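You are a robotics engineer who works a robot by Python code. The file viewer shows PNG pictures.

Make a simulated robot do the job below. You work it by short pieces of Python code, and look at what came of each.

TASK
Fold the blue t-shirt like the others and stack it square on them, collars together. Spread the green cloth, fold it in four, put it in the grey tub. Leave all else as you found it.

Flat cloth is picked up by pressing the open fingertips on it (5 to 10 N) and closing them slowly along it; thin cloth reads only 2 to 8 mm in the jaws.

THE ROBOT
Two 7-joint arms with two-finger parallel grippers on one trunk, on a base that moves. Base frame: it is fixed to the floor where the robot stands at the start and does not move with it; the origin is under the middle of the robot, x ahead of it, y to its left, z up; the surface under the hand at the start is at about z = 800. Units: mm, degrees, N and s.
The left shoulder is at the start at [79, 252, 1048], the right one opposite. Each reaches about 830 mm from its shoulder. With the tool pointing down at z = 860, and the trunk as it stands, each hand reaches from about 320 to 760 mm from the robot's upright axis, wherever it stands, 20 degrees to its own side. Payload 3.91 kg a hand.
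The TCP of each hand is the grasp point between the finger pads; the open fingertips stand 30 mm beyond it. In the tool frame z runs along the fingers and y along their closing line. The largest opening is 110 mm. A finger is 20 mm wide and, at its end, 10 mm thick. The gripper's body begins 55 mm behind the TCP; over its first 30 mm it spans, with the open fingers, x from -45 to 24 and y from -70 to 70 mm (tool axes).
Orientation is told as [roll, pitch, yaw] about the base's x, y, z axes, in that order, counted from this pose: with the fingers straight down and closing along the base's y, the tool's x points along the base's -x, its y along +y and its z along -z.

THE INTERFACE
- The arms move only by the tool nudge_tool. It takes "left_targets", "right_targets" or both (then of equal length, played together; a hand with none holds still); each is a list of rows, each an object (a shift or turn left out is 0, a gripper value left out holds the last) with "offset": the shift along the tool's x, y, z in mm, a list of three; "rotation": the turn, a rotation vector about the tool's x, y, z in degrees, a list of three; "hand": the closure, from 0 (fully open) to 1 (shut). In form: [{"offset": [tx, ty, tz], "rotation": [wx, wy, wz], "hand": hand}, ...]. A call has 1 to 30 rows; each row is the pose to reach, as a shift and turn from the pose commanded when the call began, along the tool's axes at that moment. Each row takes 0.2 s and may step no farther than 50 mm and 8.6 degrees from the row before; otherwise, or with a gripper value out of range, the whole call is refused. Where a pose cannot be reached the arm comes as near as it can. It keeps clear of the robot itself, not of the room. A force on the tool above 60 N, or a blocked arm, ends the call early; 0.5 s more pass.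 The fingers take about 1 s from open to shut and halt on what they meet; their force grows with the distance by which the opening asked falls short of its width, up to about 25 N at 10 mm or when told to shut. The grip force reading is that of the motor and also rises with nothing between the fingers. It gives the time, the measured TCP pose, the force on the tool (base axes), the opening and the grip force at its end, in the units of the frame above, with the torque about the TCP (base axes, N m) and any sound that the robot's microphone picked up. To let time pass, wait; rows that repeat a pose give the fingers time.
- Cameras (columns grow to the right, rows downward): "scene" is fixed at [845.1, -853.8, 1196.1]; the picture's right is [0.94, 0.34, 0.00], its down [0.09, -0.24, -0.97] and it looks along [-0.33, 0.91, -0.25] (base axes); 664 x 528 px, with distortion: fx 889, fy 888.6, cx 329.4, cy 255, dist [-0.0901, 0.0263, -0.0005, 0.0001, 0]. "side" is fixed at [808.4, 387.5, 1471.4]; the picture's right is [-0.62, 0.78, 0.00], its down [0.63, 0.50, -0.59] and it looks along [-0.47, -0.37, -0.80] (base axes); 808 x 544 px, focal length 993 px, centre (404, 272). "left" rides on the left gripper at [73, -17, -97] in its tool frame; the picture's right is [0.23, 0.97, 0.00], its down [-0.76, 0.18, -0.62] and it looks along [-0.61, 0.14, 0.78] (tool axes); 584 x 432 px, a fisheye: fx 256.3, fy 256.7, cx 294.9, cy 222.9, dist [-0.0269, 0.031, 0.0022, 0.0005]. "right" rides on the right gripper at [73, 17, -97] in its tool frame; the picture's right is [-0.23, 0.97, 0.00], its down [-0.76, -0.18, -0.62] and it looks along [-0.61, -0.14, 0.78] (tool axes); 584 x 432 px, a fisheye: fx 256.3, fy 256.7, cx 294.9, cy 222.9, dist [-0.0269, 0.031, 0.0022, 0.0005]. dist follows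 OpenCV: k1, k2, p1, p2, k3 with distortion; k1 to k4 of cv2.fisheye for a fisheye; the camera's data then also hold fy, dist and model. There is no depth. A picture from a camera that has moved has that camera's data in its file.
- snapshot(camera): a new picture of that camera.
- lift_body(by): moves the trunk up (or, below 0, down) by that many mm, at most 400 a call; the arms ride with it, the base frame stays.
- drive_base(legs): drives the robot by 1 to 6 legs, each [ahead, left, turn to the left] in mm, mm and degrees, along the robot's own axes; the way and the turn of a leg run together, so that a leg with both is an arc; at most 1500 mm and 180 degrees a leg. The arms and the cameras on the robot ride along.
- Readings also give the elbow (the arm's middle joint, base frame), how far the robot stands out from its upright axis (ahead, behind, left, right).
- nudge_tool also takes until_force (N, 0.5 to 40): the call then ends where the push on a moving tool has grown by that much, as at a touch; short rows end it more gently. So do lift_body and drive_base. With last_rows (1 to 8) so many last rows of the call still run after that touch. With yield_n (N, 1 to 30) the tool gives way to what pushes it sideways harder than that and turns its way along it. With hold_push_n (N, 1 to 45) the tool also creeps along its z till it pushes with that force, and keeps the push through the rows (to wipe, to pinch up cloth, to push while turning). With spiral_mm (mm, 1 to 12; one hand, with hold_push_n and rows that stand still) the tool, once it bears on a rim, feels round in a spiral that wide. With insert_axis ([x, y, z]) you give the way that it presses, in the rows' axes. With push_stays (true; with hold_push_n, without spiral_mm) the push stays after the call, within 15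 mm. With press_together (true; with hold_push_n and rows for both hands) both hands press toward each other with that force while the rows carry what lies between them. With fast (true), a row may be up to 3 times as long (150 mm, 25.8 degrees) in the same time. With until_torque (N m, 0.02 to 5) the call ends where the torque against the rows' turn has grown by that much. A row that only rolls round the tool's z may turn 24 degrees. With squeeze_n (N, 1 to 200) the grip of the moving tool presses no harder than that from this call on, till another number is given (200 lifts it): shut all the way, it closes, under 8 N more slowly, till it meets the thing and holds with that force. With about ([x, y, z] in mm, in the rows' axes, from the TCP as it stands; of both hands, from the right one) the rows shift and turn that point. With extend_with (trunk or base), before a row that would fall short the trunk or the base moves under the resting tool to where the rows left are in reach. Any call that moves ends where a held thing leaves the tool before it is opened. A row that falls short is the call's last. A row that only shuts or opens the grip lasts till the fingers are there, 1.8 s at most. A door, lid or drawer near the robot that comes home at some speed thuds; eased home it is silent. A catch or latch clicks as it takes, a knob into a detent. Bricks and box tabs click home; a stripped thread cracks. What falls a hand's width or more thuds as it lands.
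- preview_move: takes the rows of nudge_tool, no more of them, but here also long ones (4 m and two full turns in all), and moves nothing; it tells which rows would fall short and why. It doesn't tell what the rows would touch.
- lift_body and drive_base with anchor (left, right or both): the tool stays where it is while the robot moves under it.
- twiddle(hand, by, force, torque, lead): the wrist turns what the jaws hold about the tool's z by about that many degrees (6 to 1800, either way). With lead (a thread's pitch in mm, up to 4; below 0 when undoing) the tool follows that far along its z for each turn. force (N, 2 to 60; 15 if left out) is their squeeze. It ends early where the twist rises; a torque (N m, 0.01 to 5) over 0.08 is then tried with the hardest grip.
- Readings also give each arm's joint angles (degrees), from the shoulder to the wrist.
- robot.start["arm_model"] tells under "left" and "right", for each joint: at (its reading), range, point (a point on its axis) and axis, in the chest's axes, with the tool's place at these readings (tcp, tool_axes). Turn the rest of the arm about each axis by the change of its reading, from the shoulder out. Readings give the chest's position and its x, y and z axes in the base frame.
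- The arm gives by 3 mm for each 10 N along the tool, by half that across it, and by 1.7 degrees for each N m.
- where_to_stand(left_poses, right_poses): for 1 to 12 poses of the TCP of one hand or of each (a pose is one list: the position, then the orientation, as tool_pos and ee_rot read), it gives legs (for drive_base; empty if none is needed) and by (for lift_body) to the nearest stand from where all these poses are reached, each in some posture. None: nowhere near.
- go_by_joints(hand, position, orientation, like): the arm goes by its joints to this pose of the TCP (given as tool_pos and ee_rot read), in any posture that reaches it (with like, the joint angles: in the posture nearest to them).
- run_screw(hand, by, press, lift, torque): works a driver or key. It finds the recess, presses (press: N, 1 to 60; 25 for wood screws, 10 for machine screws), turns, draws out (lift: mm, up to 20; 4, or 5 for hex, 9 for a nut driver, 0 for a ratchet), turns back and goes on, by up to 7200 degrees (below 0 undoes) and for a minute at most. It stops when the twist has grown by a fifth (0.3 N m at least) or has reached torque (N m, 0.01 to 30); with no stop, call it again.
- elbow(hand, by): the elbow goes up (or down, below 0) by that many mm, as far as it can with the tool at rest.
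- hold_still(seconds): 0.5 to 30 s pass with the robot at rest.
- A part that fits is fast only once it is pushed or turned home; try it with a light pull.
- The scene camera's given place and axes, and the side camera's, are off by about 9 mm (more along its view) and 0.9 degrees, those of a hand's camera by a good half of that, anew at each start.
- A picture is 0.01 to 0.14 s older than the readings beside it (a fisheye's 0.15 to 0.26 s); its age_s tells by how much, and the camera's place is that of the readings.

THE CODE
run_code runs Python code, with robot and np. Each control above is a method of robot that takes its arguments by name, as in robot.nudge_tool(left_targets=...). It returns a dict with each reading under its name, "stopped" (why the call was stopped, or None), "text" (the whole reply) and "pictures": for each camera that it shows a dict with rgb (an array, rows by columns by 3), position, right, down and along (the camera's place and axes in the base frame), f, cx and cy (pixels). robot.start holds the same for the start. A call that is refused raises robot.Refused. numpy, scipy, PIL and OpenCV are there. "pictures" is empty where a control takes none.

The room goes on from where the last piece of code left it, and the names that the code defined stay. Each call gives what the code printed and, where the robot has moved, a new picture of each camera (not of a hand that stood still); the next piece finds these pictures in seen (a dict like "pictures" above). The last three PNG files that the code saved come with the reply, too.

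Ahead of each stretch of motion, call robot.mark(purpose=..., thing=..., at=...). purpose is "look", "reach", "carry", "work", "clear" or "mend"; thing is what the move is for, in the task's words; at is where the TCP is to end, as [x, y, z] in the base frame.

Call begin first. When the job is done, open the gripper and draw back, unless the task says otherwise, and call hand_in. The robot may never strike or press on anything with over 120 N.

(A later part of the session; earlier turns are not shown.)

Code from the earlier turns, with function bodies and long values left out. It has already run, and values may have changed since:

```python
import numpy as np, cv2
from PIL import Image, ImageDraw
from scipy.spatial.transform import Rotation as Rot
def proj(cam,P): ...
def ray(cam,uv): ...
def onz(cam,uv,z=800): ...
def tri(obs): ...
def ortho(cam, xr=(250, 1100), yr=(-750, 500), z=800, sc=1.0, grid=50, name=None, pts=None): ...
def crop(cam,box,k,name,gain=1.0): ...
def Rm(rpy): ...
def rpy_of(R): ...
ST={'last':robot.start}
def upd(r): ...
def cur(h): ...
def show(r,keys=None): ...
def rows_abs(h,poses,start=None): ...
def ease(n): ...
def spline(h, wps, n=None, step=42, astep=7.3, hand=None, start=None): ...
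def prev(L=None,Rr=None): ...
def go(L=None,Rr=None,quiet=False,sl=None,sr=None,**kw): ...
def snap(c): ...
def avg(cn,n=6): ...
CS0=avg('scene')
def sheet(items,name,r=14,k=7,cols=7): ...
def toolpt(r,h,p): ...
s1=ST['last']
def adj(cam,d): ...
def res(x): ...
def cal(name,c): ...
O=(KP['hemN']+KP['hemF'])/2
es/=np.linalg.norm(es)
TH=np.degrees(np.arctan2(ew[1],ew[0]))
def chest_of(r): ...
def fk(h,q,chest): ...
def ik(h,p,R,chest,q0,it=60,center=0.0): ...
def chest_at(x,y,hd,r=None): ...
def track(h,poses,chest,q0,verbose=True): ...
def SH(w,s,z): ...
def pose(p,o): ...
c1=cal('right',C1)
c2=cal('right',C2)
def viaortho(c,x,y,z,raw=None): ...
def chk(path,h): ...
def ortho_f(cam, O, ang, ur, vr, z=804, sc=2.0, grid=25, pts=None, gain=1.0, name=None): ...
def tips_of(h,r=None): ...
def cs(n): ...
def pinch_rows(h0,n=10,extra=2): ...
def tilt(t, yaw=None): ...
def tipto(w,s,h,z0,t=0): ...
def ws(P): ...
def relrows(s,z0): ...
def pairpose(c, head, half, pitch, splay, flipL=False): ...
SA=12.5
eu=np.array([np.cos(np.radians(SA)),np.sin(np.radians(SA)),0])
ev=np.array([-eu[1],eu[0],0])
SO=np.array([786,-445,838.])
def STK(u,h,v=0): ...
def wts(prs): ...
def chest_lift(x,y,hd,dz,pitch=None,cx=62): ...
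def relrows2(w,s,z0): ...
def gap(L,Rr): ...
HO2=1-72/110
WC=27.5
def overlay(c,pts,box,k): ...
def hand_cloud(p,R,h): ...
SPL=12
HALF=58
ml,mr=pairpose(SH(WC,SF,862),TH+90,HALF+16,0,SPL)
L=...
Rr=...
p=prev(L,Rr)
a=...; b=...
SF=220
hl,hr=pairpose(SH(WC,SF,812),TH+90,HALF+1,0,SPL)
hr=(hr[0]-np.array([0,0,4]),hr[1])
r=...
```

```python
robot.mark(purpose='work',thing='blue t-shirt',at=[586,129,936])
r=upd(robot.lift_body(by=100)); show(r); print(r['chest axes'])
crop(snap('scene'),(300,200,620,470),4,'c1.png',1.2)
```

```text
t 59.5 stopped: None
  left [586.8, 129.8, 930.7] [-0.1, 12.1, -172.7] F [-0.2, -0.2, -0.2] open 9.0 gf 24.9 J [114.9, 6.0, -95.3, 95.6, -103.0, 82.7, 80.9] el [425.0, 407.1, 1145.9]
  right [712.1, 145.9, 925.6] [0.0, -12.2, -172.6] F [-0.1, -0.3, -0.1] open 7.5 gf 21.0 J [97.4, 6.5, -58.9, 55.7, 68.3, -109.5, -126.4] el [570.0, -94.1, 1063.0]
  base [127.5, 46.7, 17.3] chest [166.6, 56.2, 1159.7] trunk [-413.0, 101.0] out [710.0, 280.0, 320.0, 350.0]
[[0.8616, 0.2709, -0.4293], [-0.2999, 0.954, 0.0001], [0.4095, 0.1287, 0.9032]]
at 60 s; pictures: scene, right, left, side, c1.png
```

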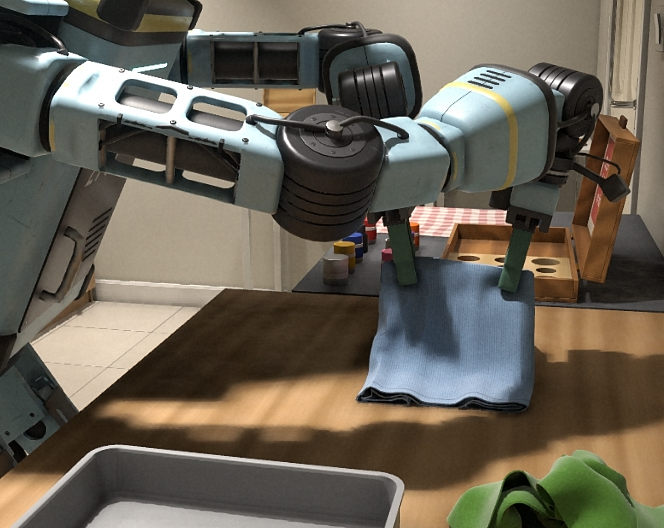

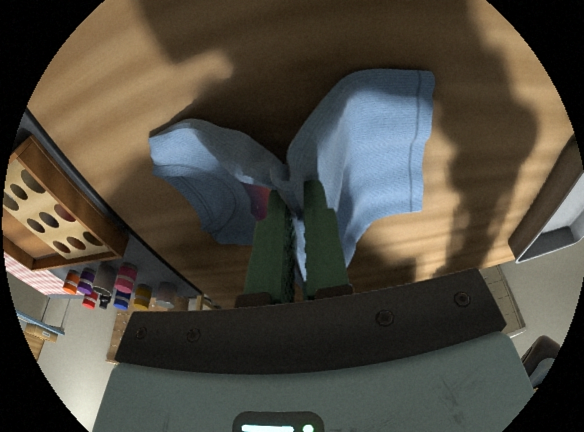

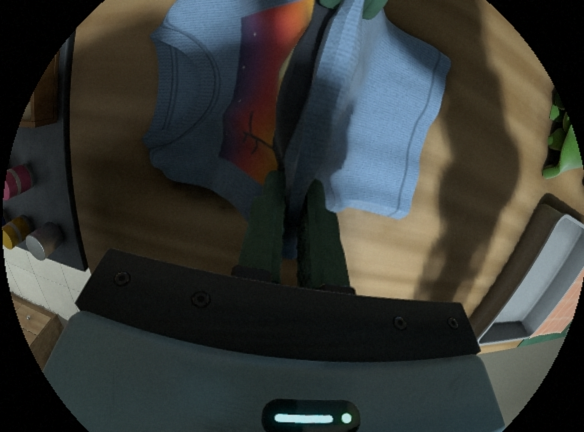

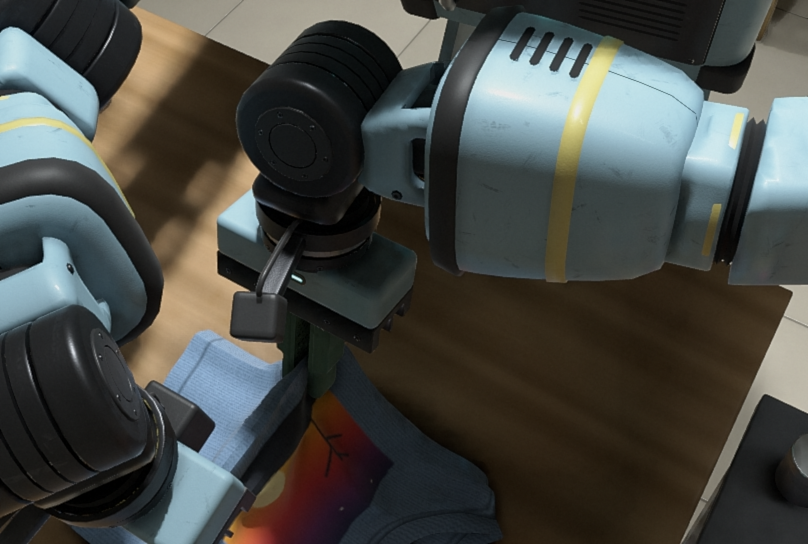

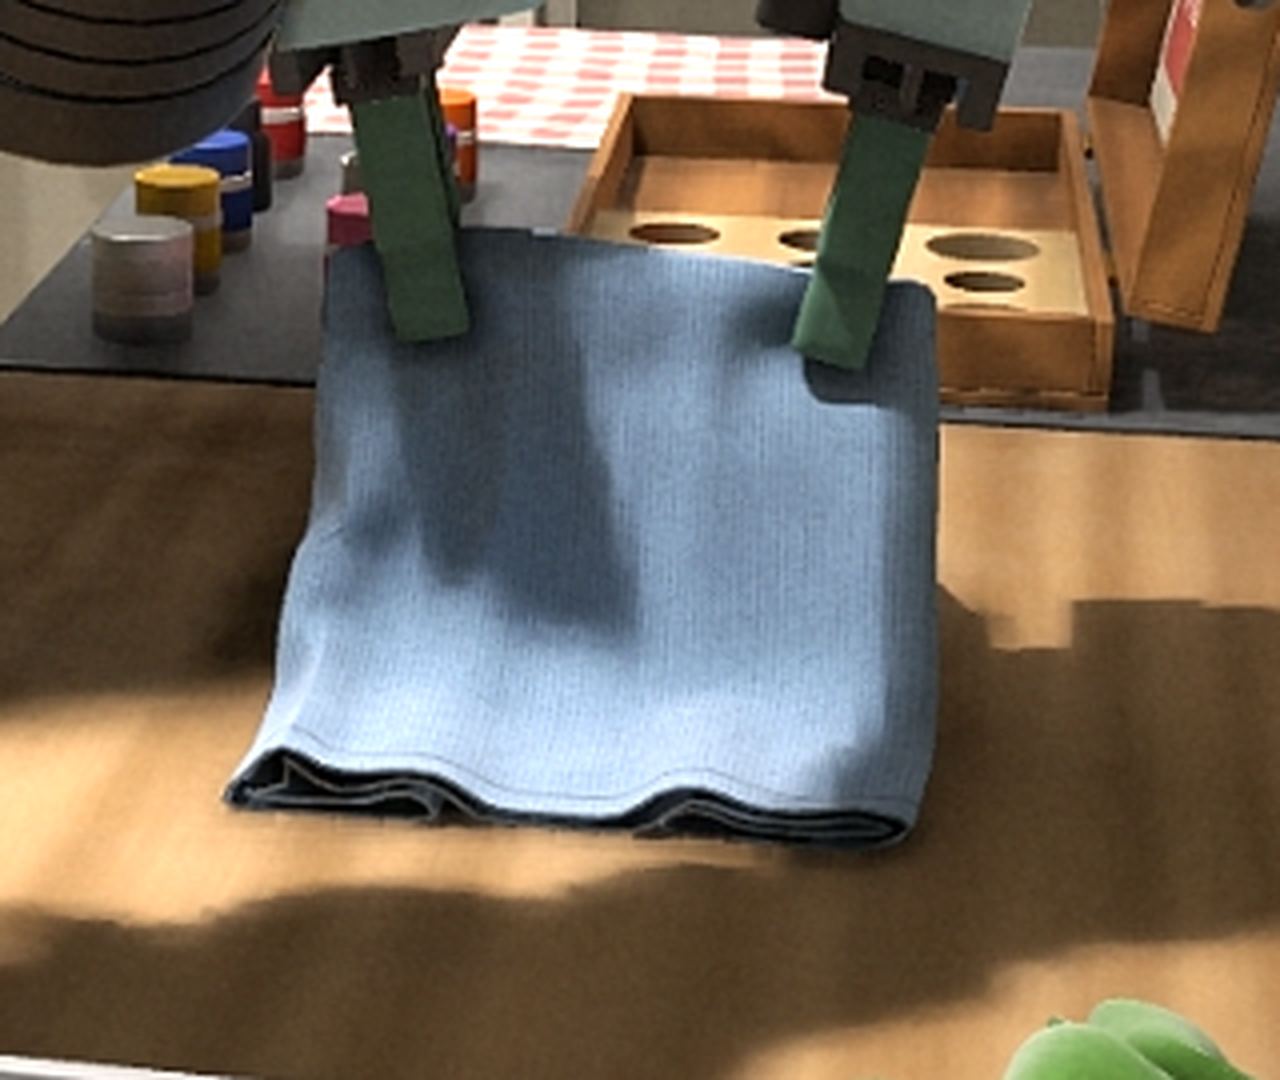

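```python
def PF(head,pitch):
    return Rot.from_euler('z',head,degrees=True).as_matrix()@Rot.from_euler('y',-pitch,degrees=True).as_matrix()
r=ST['last']
tl=toolpt(r,'left',[0,0,30]); tr=toolpt(r,'right',[0,0,30]); PC=(tl+tr)/2; print(tl,tr,PC,np.linalg.norm(tl-tr))
F0=PF(TH+90,0)
REL={h:(F0.T@(cur(h)[0]-PC),F0.T@cur(h)[1]) for h in ('left','right')}
def pair(c,head,pitch,hand=1):
    F=PF(head,pitch)
    return [(np.asarray(c,float)+F@REL[h][0],F@REL[h][1],hand) for h in ('left','right')]
def pairpath(wps,n,hand=1):
    # wps: (centre, heading, pitch), the first is the start
    from scipy.interpolate import PchipInterpolator
    A=np.array([list(w[0])+[w[1],w[2]] for w in wps],float)
    d=[max(np.linalg.norm(A[i+1,:3]-A[i,:3])/30,np.linalg.norm(A[i+1,3:]-A[i,3:])/6) for i in range(len(A)-1)]
    t=np.concatenate([[0],np.cumsum(d)]); f=PchipInterpolator(t,A)
    ps=[pair(v[:3],v[3],v[4],hand) for v in f(ease(n)*t[-1])]
    return [p[0] for p in ps],[p[1] for p in ps]
wps=[(PC,TH+90,0),(PC+[0,0,125],TH+90,3),(PC+[-15,-15,185],80,12),(np.array([630,60,1115.]),40,25)]
L,Rr=pairpath(wps,20); chk(L,'left');chk(Rr,'right'); prev(L,Rr)
qL=track('left',L[::3]+L[-1:],chest_of(r),r['left_joint angles']); qR=track('right',Rr[::3]+Rr[-1:],chest_of(r),r['right_joint angles'])
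for st in [(238,-245,-8),(238,-255,-14),(235,-270,-10)]:
  ch=chest_at(*st); print(st)
  for u,h,p in [(215,190,30),(215,190,40),(25,12,25)]:
    a,b=pair(STK(u,h),SA,p); track('left',[a],ch,qL); track('right',[b],ch,qR)
```

```text
[593.03092204 130.65098725 901.36654757] [705.8130588  145.0834689  896.27752317] [649.42199042 137.86722808 898.82203537] 113.81566266657991
left rows 20 max step 24.8 5.9
right rows 20 max step 24.8 5.9
every row is in reach
left [587. 130. 946.] q [ 116.    6.  -94.   96. -102.   84.   81.] err 0.3 0.0 elbow [ 425.  407. 1154.] wrist [ 547.  124. 1132.]
left [ 587.  129. 1017.] q [123.   5. -89.  94. -95.  90.  79.] err 0.0 0.0 elbow [ 424.  402. 1194.] wrist [ 548.  119. 1203.]
left [ 585.  128. 1074.] q [128.   3. -86.  91. -90.  96.  75.] err 0.1 0.0 elbow [ 421.  390. 1228.] wrist [ 546.  109. 1259.]
left [ 571.  127. 1114.] q [133.   2. -84.  92. -88. 101.  61.] err 0.1 0.0 elbow [ 415.  382. 1256.] wrist [ 526.   96. 1296.]
left [ 570.  123. 1130.] q [135.   2. -84.  93. -90. 101.  49.] err 0.0 0.0 elbow [ 412.  377. 1268.] wrist [ 513.   88. 1307.]
left [ 572.  114. 1140.] q [137.   2. -83.  95. -92. 100.  37.] err 0.0 0.0 elbow [ 410.  375. 1275.] wrist [ 501.   82. 1313.]
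left [ 578.  102. 1144.] q [137.   1. -83.  96. -95.  96.  26.] err 0.0 0.0 elbow [ 410.  374. 1276.] wrist [ 494.   80. 1313.]
left [ 579.  100. 1144.] q [137.   1. -83.  96. -96.  96.  24.] err 0.0 0.0 elbow [ 410.  374. 1275.] wrist [ 493.   80. 1312.]
right [712. 146. 941.] q [  99.    7.  -58.   56.   69. -111. -126.] err 0.2 0.0 elbow [ 572.  -94. 1070.] wrist [ 752.  151. 1127.]
right [ 712.  145. 1012.] q [ 108.    9.  -64.   56.   81. -112. -123.] err 0.0 0.0 elbow [ 583. -101. 1122.] wrist [ 753.  146. 1198.]
right [ 710.  140. 1069.] q [ 115.   11.  -66.   58.   90. -112. -120.] err 0.1 0.0 elbow [ 587. -114. 1159.] wrist [ 752.  129. 1254.]
right [ 696.  108. 1109.] q [ 113.   21.  -60.   74.   94. -109.  -99.] err 0.0 0.0 elbow [ 594. -176. 1154.] wrist [ 730.   64. 1291.]
right [ 688.   77. 1125.] q [ 111.   30.  -56.   86.   95. -104.  -84.] err 0.0 0.0 elbow [ 590. -227. 1144.] wrist [ 705.   12. 1302.]
right [ 677.   43. 1135.] q [ 109.   38.  -53.   99.   94. -100.  -70.] err 0.0 0.0 elbow [ 579. -276. 1138.] wrist [ 670.  -35. 1308.]
right [ 664.   10. 1139.] q [107.  46. -50. 109.  91. -97. -56.] err 0.0 0.0 elbow [ 563. -318. 1135.] wrist [ 634.  -72. 1308.]
right [ 662.    4. 1139.] q [107.  47. -50. 111.  91. -96. -54.] err 0.0 0.0 elbow [ 560. -324. 1135.] wrist [ 628.  -77. 1308.]
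(238, -245, -8)
left [ 967. -340. 1056.] q [ 122.   -5.  -91.   37. -106.   70.  -28.] err 0.0 0.0 elbow [ 645. -108. 1189.] wrist [ 867. -321. 1216.]
right [ 997. -463. 1051.] q [ 116.    1.  -60.   19.   77.  -70. -100.] err 11.8 1.4 elbow [ 593. -533. 1169.] wrist [ 899. -521. 1206.]
left [ 962. -341. 1052.] q [ 123.    0.  -96.   52. -116.   66.  -15.] err 0.0 0.0 elbow [ 653.  -80. 1191.] wrist [ 837. -328. 1195.]
right [ 993. -464. 1049.] q [109.   9. -57.  37.  72. -64. -94.] err 0.0 0.0 elbow [ 586. -580. 1132.] wrist [ 885. -529. 1191.]
left [ 784. -381.  879.] q [ 112.    3. -104.   83. -120.   70.   16.] err 0.0 0.0 elbow [ 658.  -63. 1124.] wrist [ 698. -359. 1047.]
right [ 813. -504.  874.] q [ 85.  38. -63.  89.  68. -69. -69.] err 0.0 0.0 elbow [ 482. -720. 1021.] wrist [ 745. -560. 1043.]
(238, -255, -14)
left [ 967. -340. 1056.] q [ 123.   11.  -92.   55. -108.   72.  -19.] err 0.2 0.0 elbow [ 682.  -75. 1194.] wrist [ 867. -321. 1216.]
right [ 997. -463. 1051.] q [ 124.  -20.  -63.    5.   91.  -66. -124.] err 151.2 26.6 elbow [ 556. -452. 1210.] wrist [ 860. -421. 1253.]
left [ 962. -341. 1052.] q [ 124.   13.  -97.   66. -118.   69.   -9.] err 0.1 0.0 elbow [ 684.  -60. 1197.] wrist [ 837. -328. 1195.]
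right [ 993. -464. 1049.] q [ 117.  -11.  -55.    5.   78.  -58. -111.] err 8.4 0.9 elbow [ 566. -509. 1178.] wrist [ 874. -527. 1187.]
left [ 784. -381.  879.] q [ 113.   13. -104.   92. -122.   72.   22.] err 0.1 0.0 elbow [ 686.  -61. 1128.] wrist [ 698. -359. 1047.]
right [ 813. -504.  874.] q [ 88.  27. -65.  81.  67. -69. -72.] err 0.2 0.0 elbow [ 475. -707. 1020.] wrist [ 745. -560. 1042.]
(235, -270, -10)
left [ 967. -340. 1056.] q [ 123.    5.  -92.   49. -107.   71.  -24.] err 0.2 0.0 elbow [ 662.  -92. 1192.] wrist [ 867. -321. 1216.]
right [ 997. -463. 1051.] q [115.   3. -73.  31.  86. -66. -91.] err 31.0 2.0 elbow [ 579. -578. 1159.] wrist [ 880. -520. 1197.]
left [ 962. -341. 1052.] q [ 123.    8.  -97.   61. -117.   67.  -13.] err 0.1 0.0 elbow [ 664.  -72. 1194.] wrist [ 837. -328. 1195.]
right [ 993. -464. 1049.] q [112.   0. -57.  26.  73. -62. -98.] err 0.1 0.0 elbow [ 581. -565. 1149.] wrist [ 885. -529. 1191.]
left [ 784. -381.  879.] q [ 112.   10. -104.   89. -121.   70.   18.] err 0.0 0.0 elbow [ 667.  -62. 1126.] wrist [ 698. -359. 1047.]
right [ 813. -504.  874.] q [ 87.  32. -65.  86.  66. -69. -68.] err 0.1 0.0 elbow [ 486. -726. 1019.] wrist [ 745. -560. 1043.]
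at 60 s; pictures: scene, side
```

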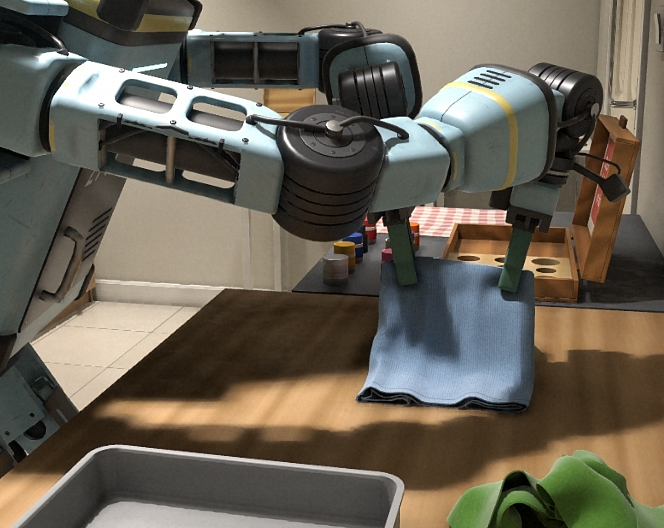

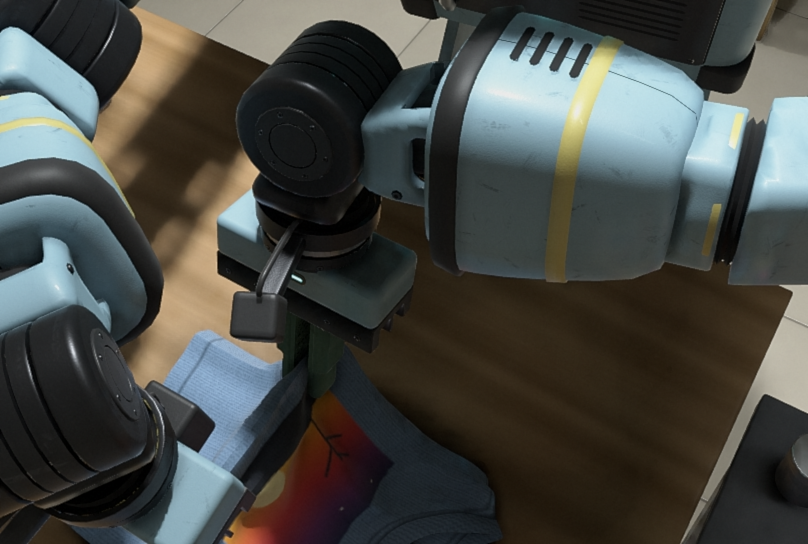

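```python
wps=[(PC,TH+90,0),(PC+[0,0,125],TH+90,3),(PC+[-12,-15,185],80,10),(np.array([640,55,1115.]),40,20)]
L,Rr=pairpath(wps,21); chk(L,'left');chk(Rr,'right'); p=prev(L,Rr)
if 'every row' in p['text']:
    robot.mark(purpose='carry',thing='blue t-shirt',at=[float(v) for v in L[-1][0]])
    r=go(L,Rr)
    crop(snap('scene'),(300,20,620,340),4,'c1.png',1.4)
```

```text
left rows 21 max step 23.1 5.5
right rows 21 max step 23.1 5.5
every row is in reach
t 64.3 stopped: None
  left [590.9, 96.2, 1146.6] [-20.7, 11.5, 125.9] F [-0.7, -0.3, -0.7] open 8.7 gf 25.1 J [135.1, 0.8, -81.2, 91.0, -93.6, 95.1, 21.0] el [413.8, 372.0, 1265.8]
  right [673.0, 0.5, 1141.2] [-20.5, -11.4, 134.4] F [-0.2, 0.1, -0.1] open 7.2 gf 20.0 J [121.3, 49.8, -68.3, 105.1, 99.8, -90.7, -56.8] el [552.8, -334.2, 1185.1]
  base [127.5, 46.7, 17.3] chest [166.6, 56.1, 1158.9] trunk [-413.0, 101.0] out [550.0, 290.0, 310.0, 560.0]
at 65 s; pictures: scene, right, left, side, c1.png
```

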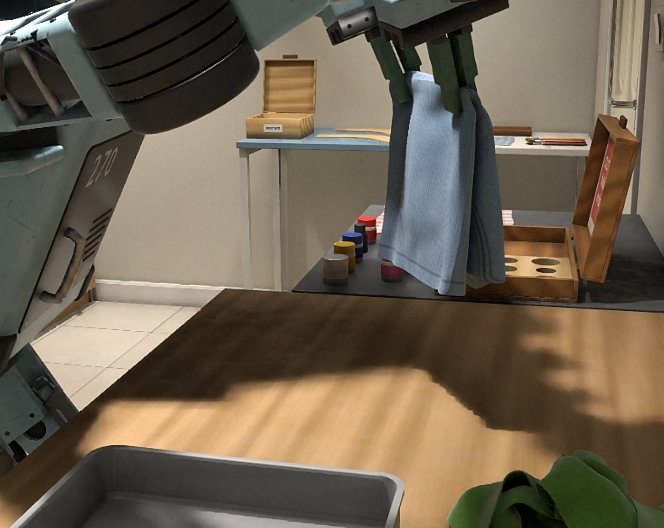

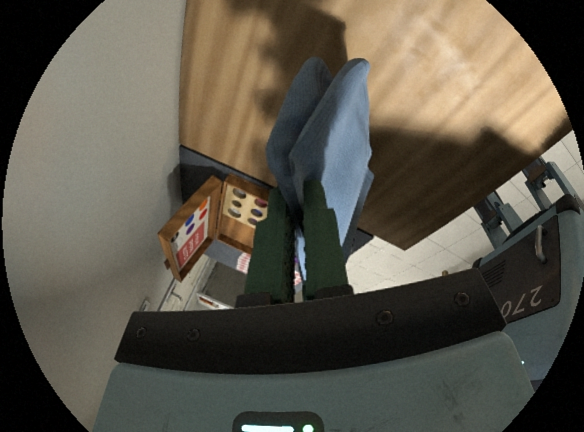

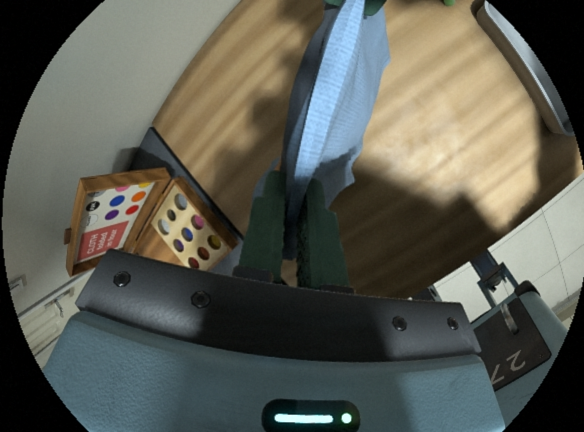

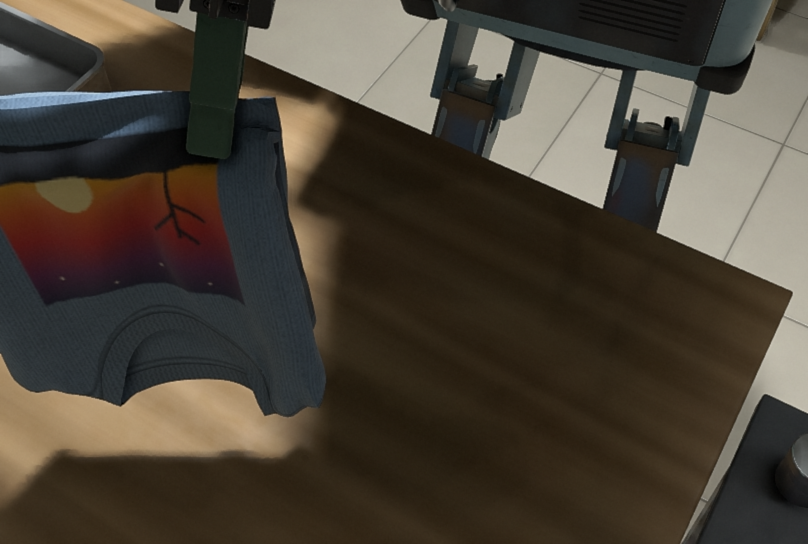

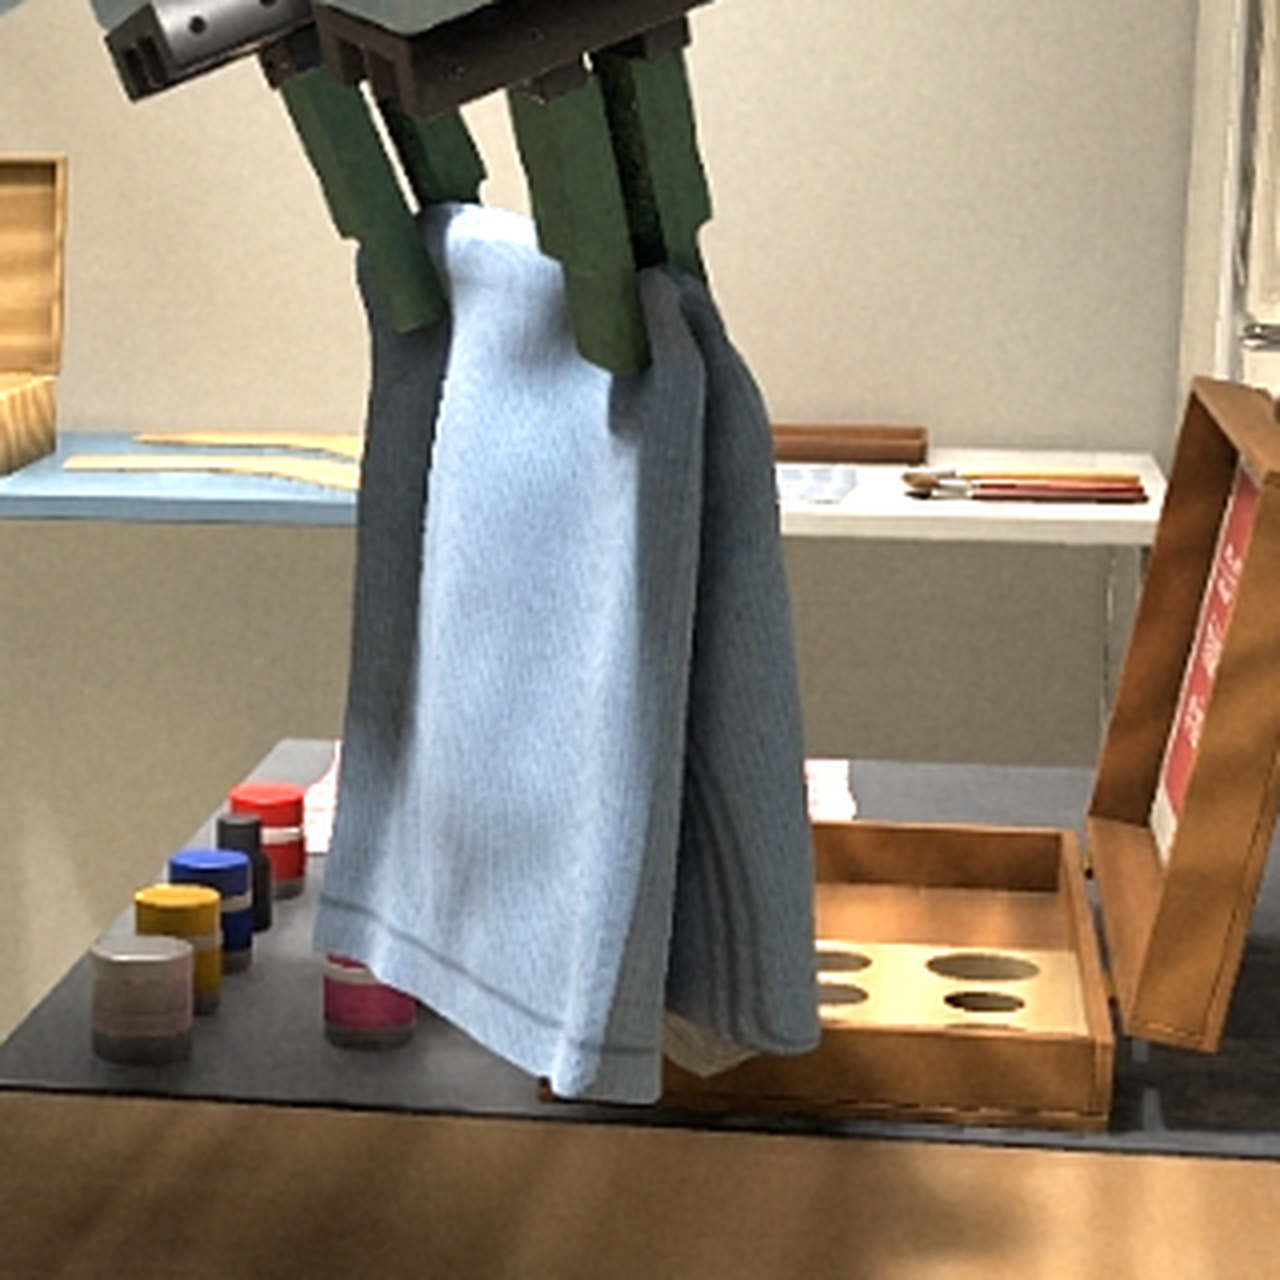

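```python
def leg_to(x,y,hd):
    x0,y0,h0=ST['last']['robot x, y, heading']; t=np.radians(hd-h0); m=np.radians(h0)+t/2
    d=np.array([x-x0,y-y0]); k=np.sinc(t/2/np.pi)
    return [float((np.cos(m)*d[0]+np.sin(m)*d[1])/k),float((-np.sin(m)*d[0]+np.cos(m)*d[1])/k),float(hd-h0)]
c=cs('scene'); d=cs('side'); cr=cs('right')
print('hem corner',tri([(c,(464,295)),(cr,(362,59))]),'shoulder',tri([(c,(503,282)),(cr,(317,58))]))
lg=leg_to(236,-245,-8); print(lg)
robot.mark(purpose='carry',thing='blue t-shirt',at=[680,-400,1146])
r=upd(robot.drive_base(legs=[lg])); show(r)
```

```text
hem corner (array([684.61513363, -24.39424852, 938.25967395]), [np.float64(6.945106388405387), np.float64(6.945106388405525)]) shoulder (array([ 7.21262721e+02, -8.34109263e-01,  9.47489606e+02]), [np.float64(4.65000013605758), np.float64(4.650000136057515)])
[85.18550549888458, -301.983253954313, -25.3]
t 68.8 stopped: None
  left [677.5, -396.0, 1146.7] [-20.7, 11.6, 100.9] F [-0.8, 0.0, -0.9] open 8.4 gf 24.9 J [135.1, 0.9, -81.2, 91.1, -93.5, 95.1, 21.0] el [633.8, -71.8, 1266.9]
  right [711.9, -517.7, 1141.9] [-20.5, -11.4, 109.0] F [-0.2, 0.5, -0.3] open 6.9 gf 20.2 J [121.3, 49.7, -68.3, 105.0, 99.6, -90.8, -56.4] el [462.0, -770.9, 1185.0]
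  base [235.9, -247.9, -7.7] chest [276.6, -252.8, 1159.1] trunk [-413.0, 102.0] out [550.0, 290.0, 310.0, 560.0]
at 69 s; pictures: scene, right, left, side
```

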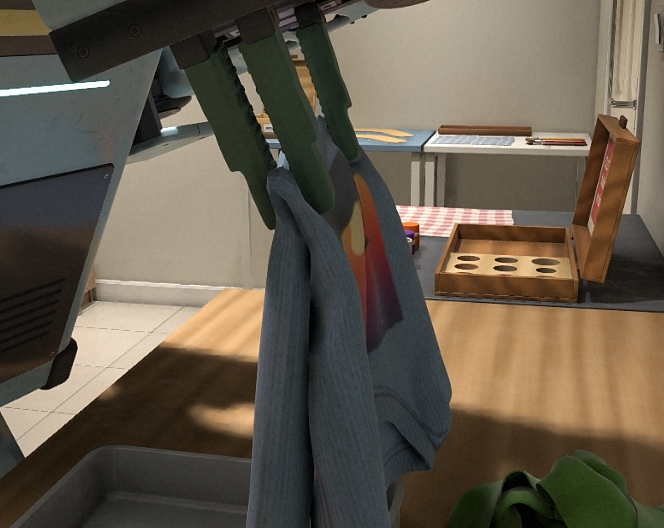

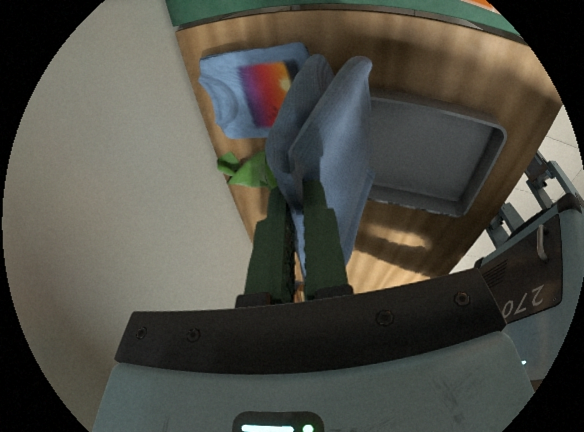

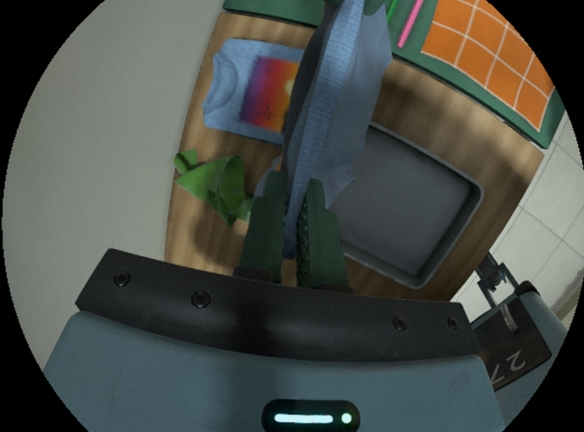

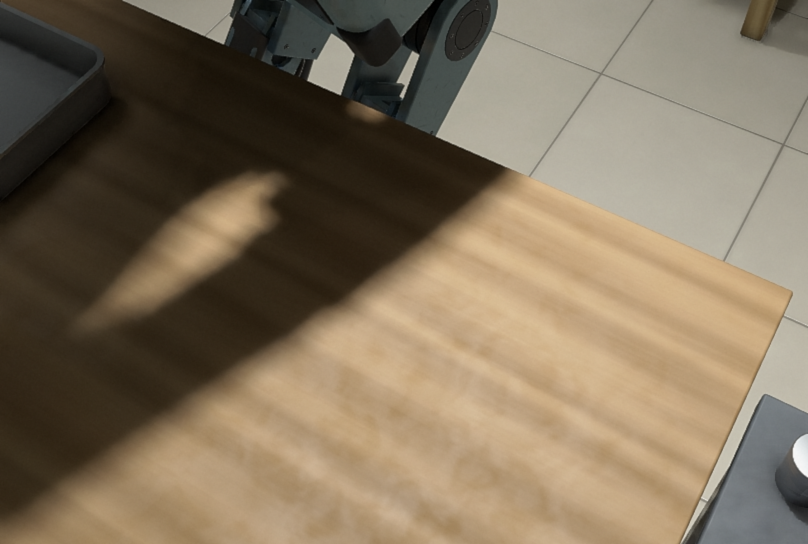

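```python
CL3=cal('left',avg('left',4)); CR3=cal('right',avg('right',4)); CS3=cs('scene')
ims=[ortho_f(c,SO,SA,(-50,280),(-130,130),z=835,sc=1.9,gain=1.4) for c in (CL3,CR3,c1,c2)]
Image.fromarray(np.hstack(ims[:3])).save('o.png')
r=ST['last']; tl=toolpt(r,'left',[0,0,30]); tr=toolpt(r,'right',[0,0,30]); PC=(tl+tr)/2; print(tl,tr,PC)
print('near shoulder',tri([(CS3,(450,425)),(CL3,(255,193))]))
sheet([('S',CS3,(450,425)),('L',CL3,(255,193)),('R',CR3,(362,59)),('R',CR3,(317,58))],'s.png',r=40,k=4,cols=4)
```

```text
[ 688.97998044 -399.53589433 1119.2098654 ] [ 720.02555558 -509.02790581 1114.35421758] [ 704.50276801 -454.28190007 1116.78204149]
near shoulder (array([ 749.90599918, -300.59854216,  935.93792985]), [np.float64(12.936879957521763), np.float64(12.936879957521763)])
at 69 s; pictures: o.png, s.png
```

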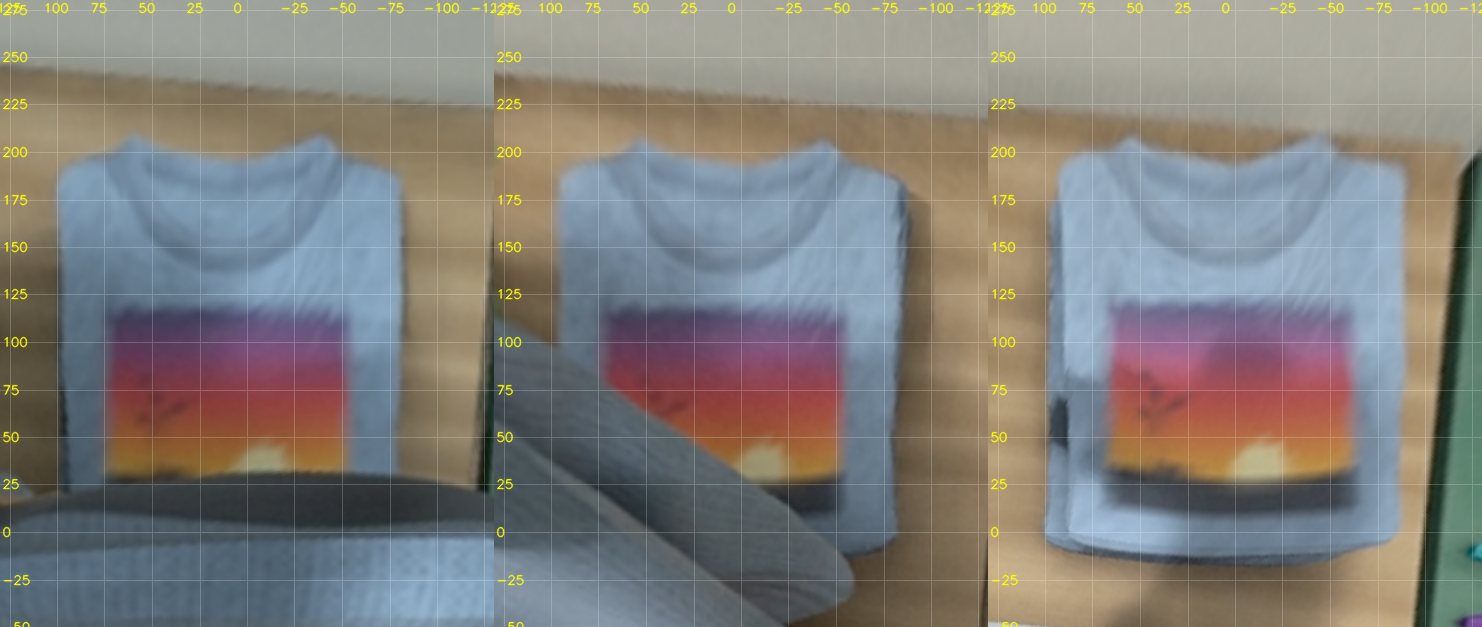

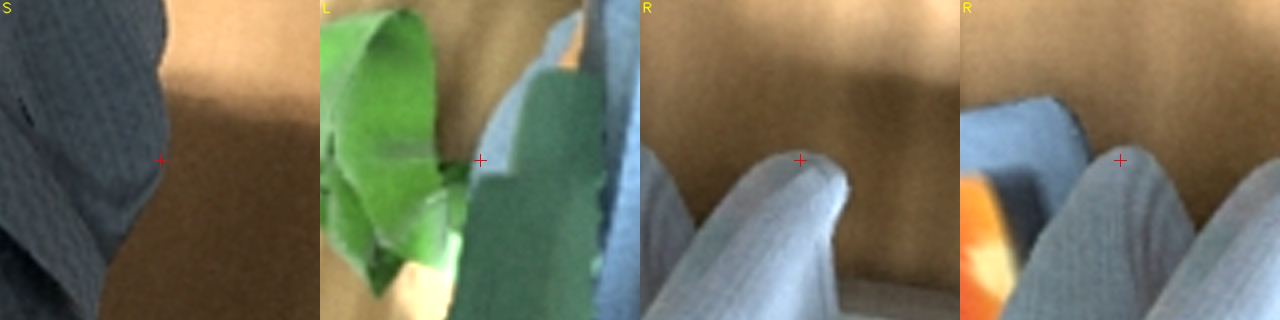

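```python
print('tub corner',tri([(CL3,(483,193)),(CR3,(506,130))]),tri([(CL3,(421,287)),(CR3,(463,215))]))
VC=6
def uvh(P): d=np.asarray(P)-SO; return np.array([d@eu,d@ev,d[2]]).round(1)
print(uvh(PC))
wps=[(PC,15,20),(STK(60,255,VC),13,32),(STK(170,212,VC),SA,43),(STK(218,192,VC),SA,47)]
L,Rr=pairpath(wps,16); chk(L,'left');chk(Rr,'right'); p=prev(L,Rr)
track('right',Rr[-1:],chest_of(r),r['right_joint angles']); track('left',L[-1:],chest_of(r),r['left_joint angles'])
for h,q in (('left',L[-1]),('right',Rr[-1])):
    A=hand_cloud(q[0],q[1],h); print(h,'max u',((A-SO)@eu).max().round())
if 'every row' in p['text']:
    robot.mark(purpose='carry',thing='blue t-shirt',at=[float(v) for v in L[-1][0]])
    r=go(L,Rr)
    crop(snap('right'),(100,0,460,300),4,'c1.png',1.3)
    crop(snap('left'),(100,0,460,300),4,'c2.png',1.3)
```

```text
tub corner (array([ 452.7889302 , -478.34943441,  834.66967127]), [np.float64(2.4120086918163524), np.float64(2.4120086918162214)]) (array([ 432.15943967, -273.51267227,  846.76047725]), [np.float64(2.0928771117839085), np.float64(2.0928771117839866)])
[-81.6   8.6 278.8]
left rows 16 max step 21.1 2.1
right rows 16 max step 21.1 2.1
every row is in reach
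right [ 992. -458. 1048.] q [110.  16. -70.  49.  80. -52. -87.] err 0.2 0.0 elbow [ 576. -615. 1130.] wrist [ 868. -526. 1175.]
left [ 961. -335. 1052.] q [ 123.    2.  -99.   59. -124.   65.   -8.] err 0.0 0.0 elbow [ 654.  -66. 1191.] wrist [ 820. -326. 1178.]
left max u 252.0
right max u 256.0
t 72.9 stopped: None
  left [961.0, -336.8, 1051.9] [-47.8, 8.0, 93.5] F [-1.2, 0.1, -1.2] open 8.4 gf 24.1 J [123.0, 2.3, -98.6, 58.7, -124.3, 65.4, -8.2] el [655.0, -66.9, 1190.1]
  right [991.9, -459.3, 1047.8] [-47.7, -8.0, 111.4] F [0.1, 0.1, -0.1] open 6.9 gf 19.6 J [109.8, 16.4, -69.8, 48.9, 79.4, -52.3, -87.0] el [575.9, -616.0, 1129.1]
  base [236.0, -248.3, -7.7] chest [276.6, -254.1, 1159.2] trunk [-413.0, 102.0] out [810.0, 290.0, 310.0, 400.0]
at 74 s; pictures: scene, right, left, side, c1.png, c2.png
```

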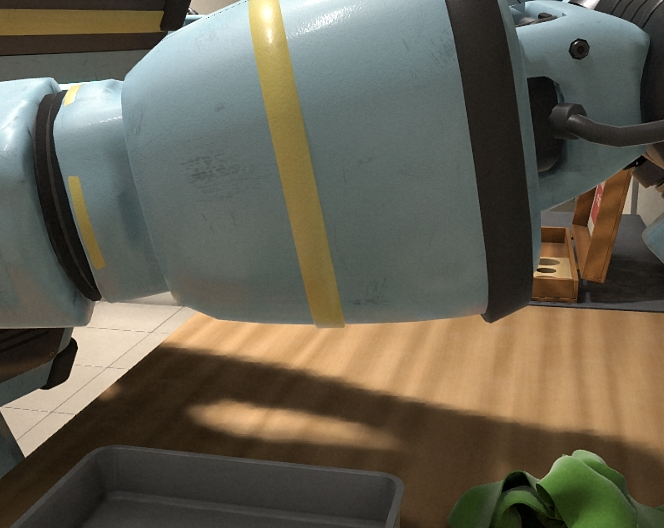

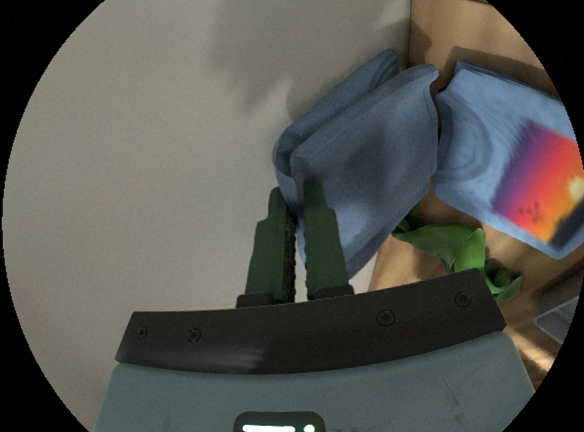

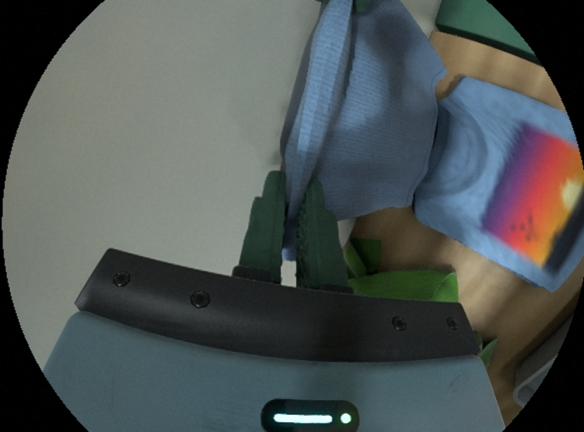

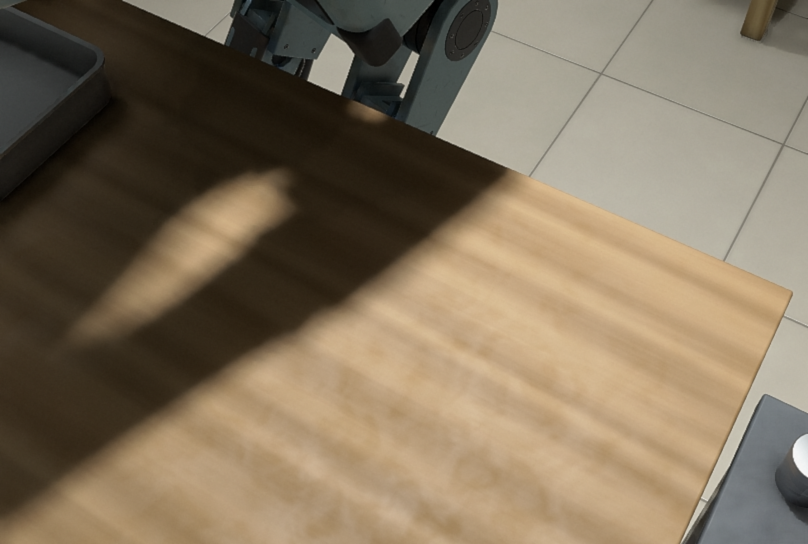

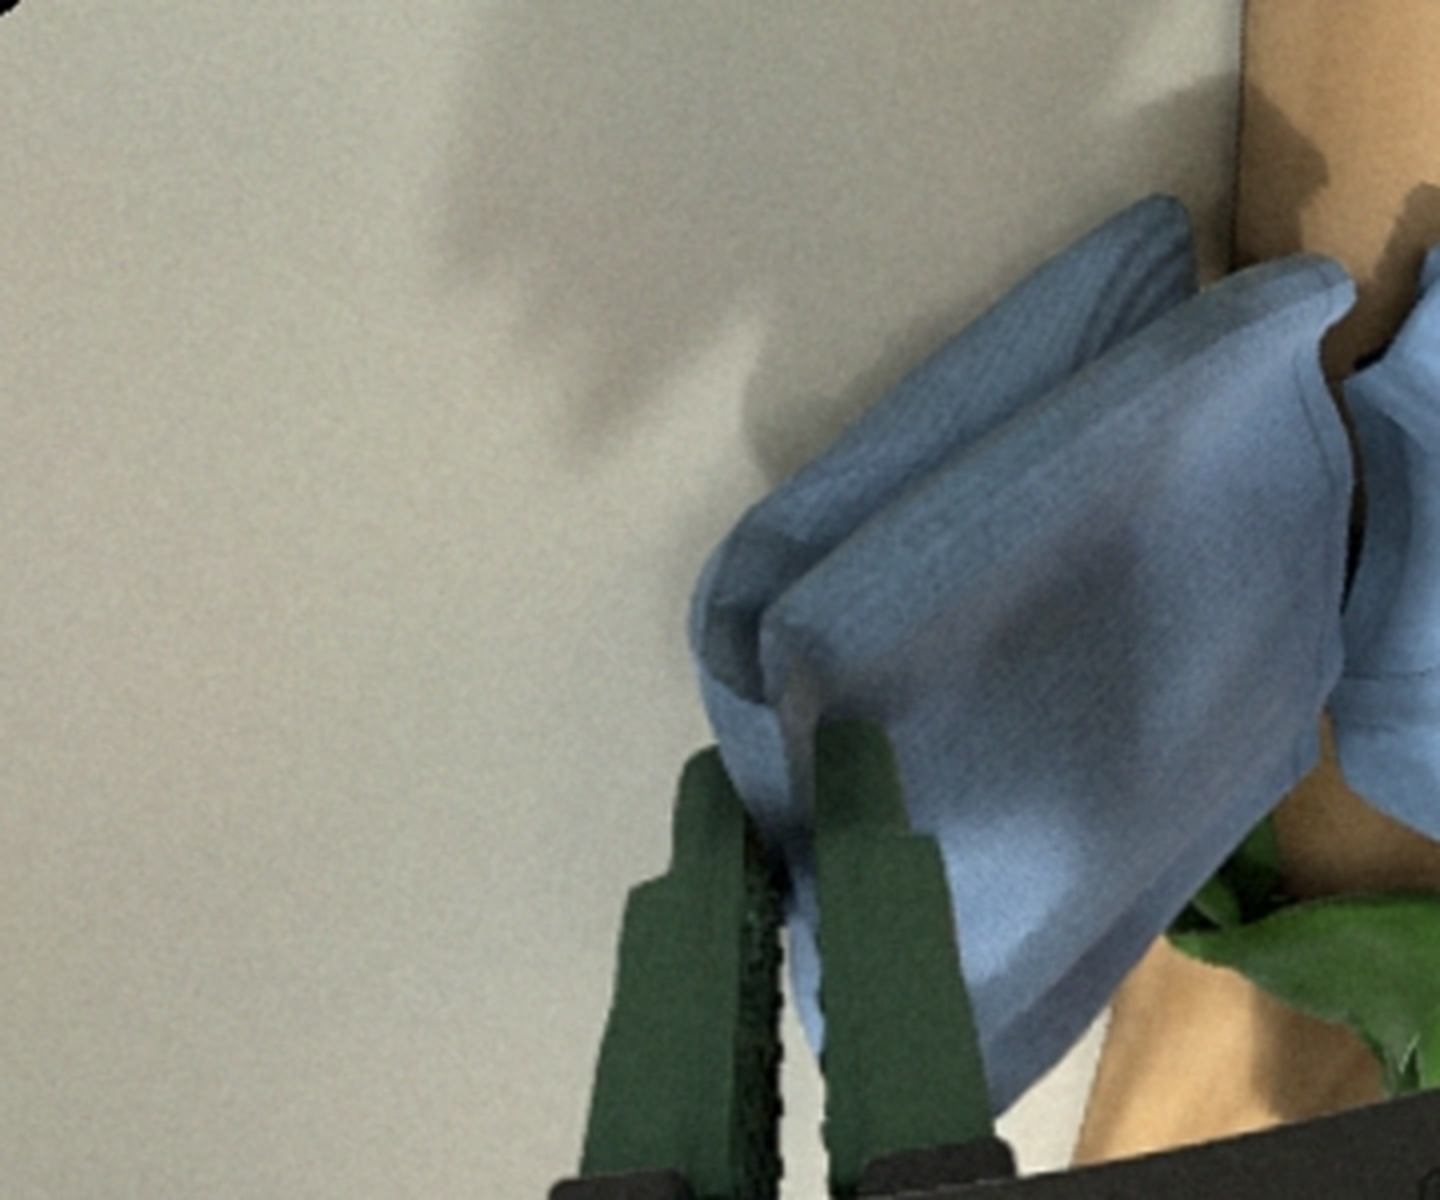

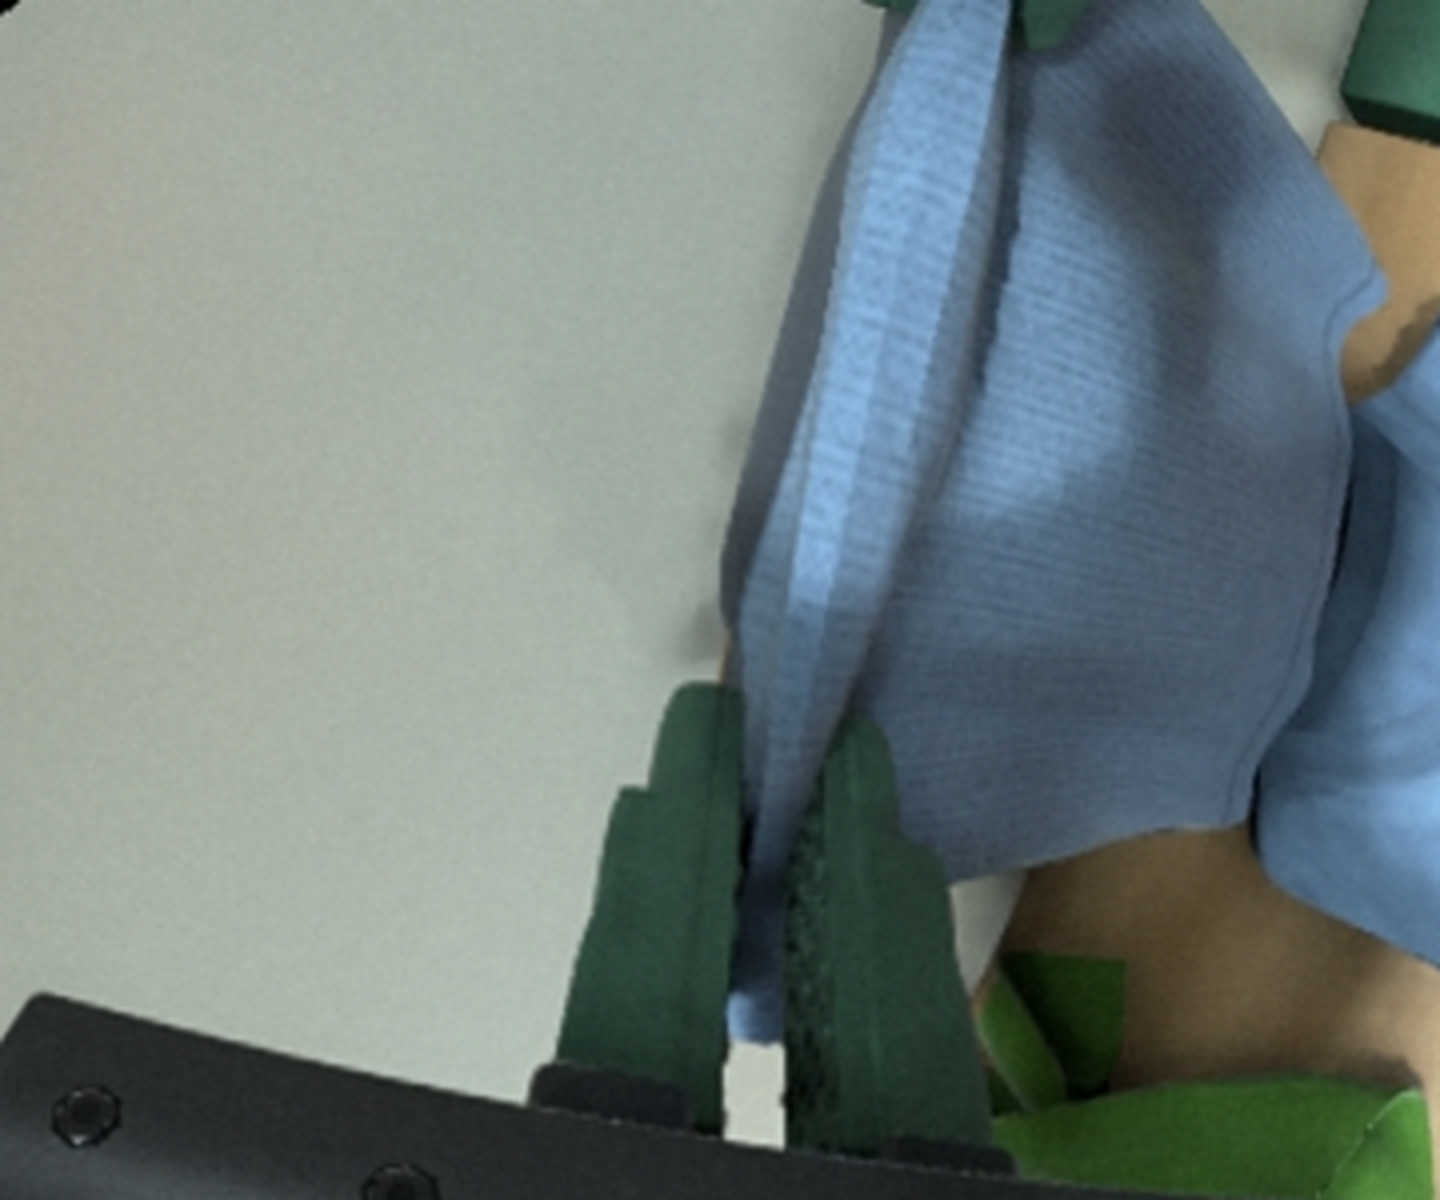

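```python
cl=cs('left'); cr=cs('right')
for k,a,b in [('hemR',(446,74),(438,72)),('hemL',(411.5,205),(428.5,190)),('stk colR',(438.5,100),(436.5,95)),('stk shR',(462,76),(459,64)),('stk shL',(417,214),(437,196)),('prTR',(524,124),(531,122)),('prTL',(484,227),(492,208))]:
    P,e=tri([(cl,a),(cr,b)]); print(k,uvh(P),np.round(e,1))
ims=[ortho_f(c,SO,SA,(-50,280),(-140,140),z=835,sc=2.3,gain=1.4) for c in (cl,cr)]
Image.fromarray(np.hstack(ims)).save('o.png')
```

```text
hemR [204.9 -74.8   0.6] [0.2 0.2]
hemL [198.8  89.1  -5.1] [1.1 1.1]
stk colR [208.9 -43.8 -12.4] [0. 0.]
stk shR [189.  -83.  -17.1] [0.5 0.5]
stk shL [187.3  97.3  -9.7] [0.3 0.3]
prTR [105.8 -51.3  -8.7] [0.5 0.5]
prTL [107.4  72.4  -9.4] [2.5 2.5]
at 74 s; pictures: o.png
```

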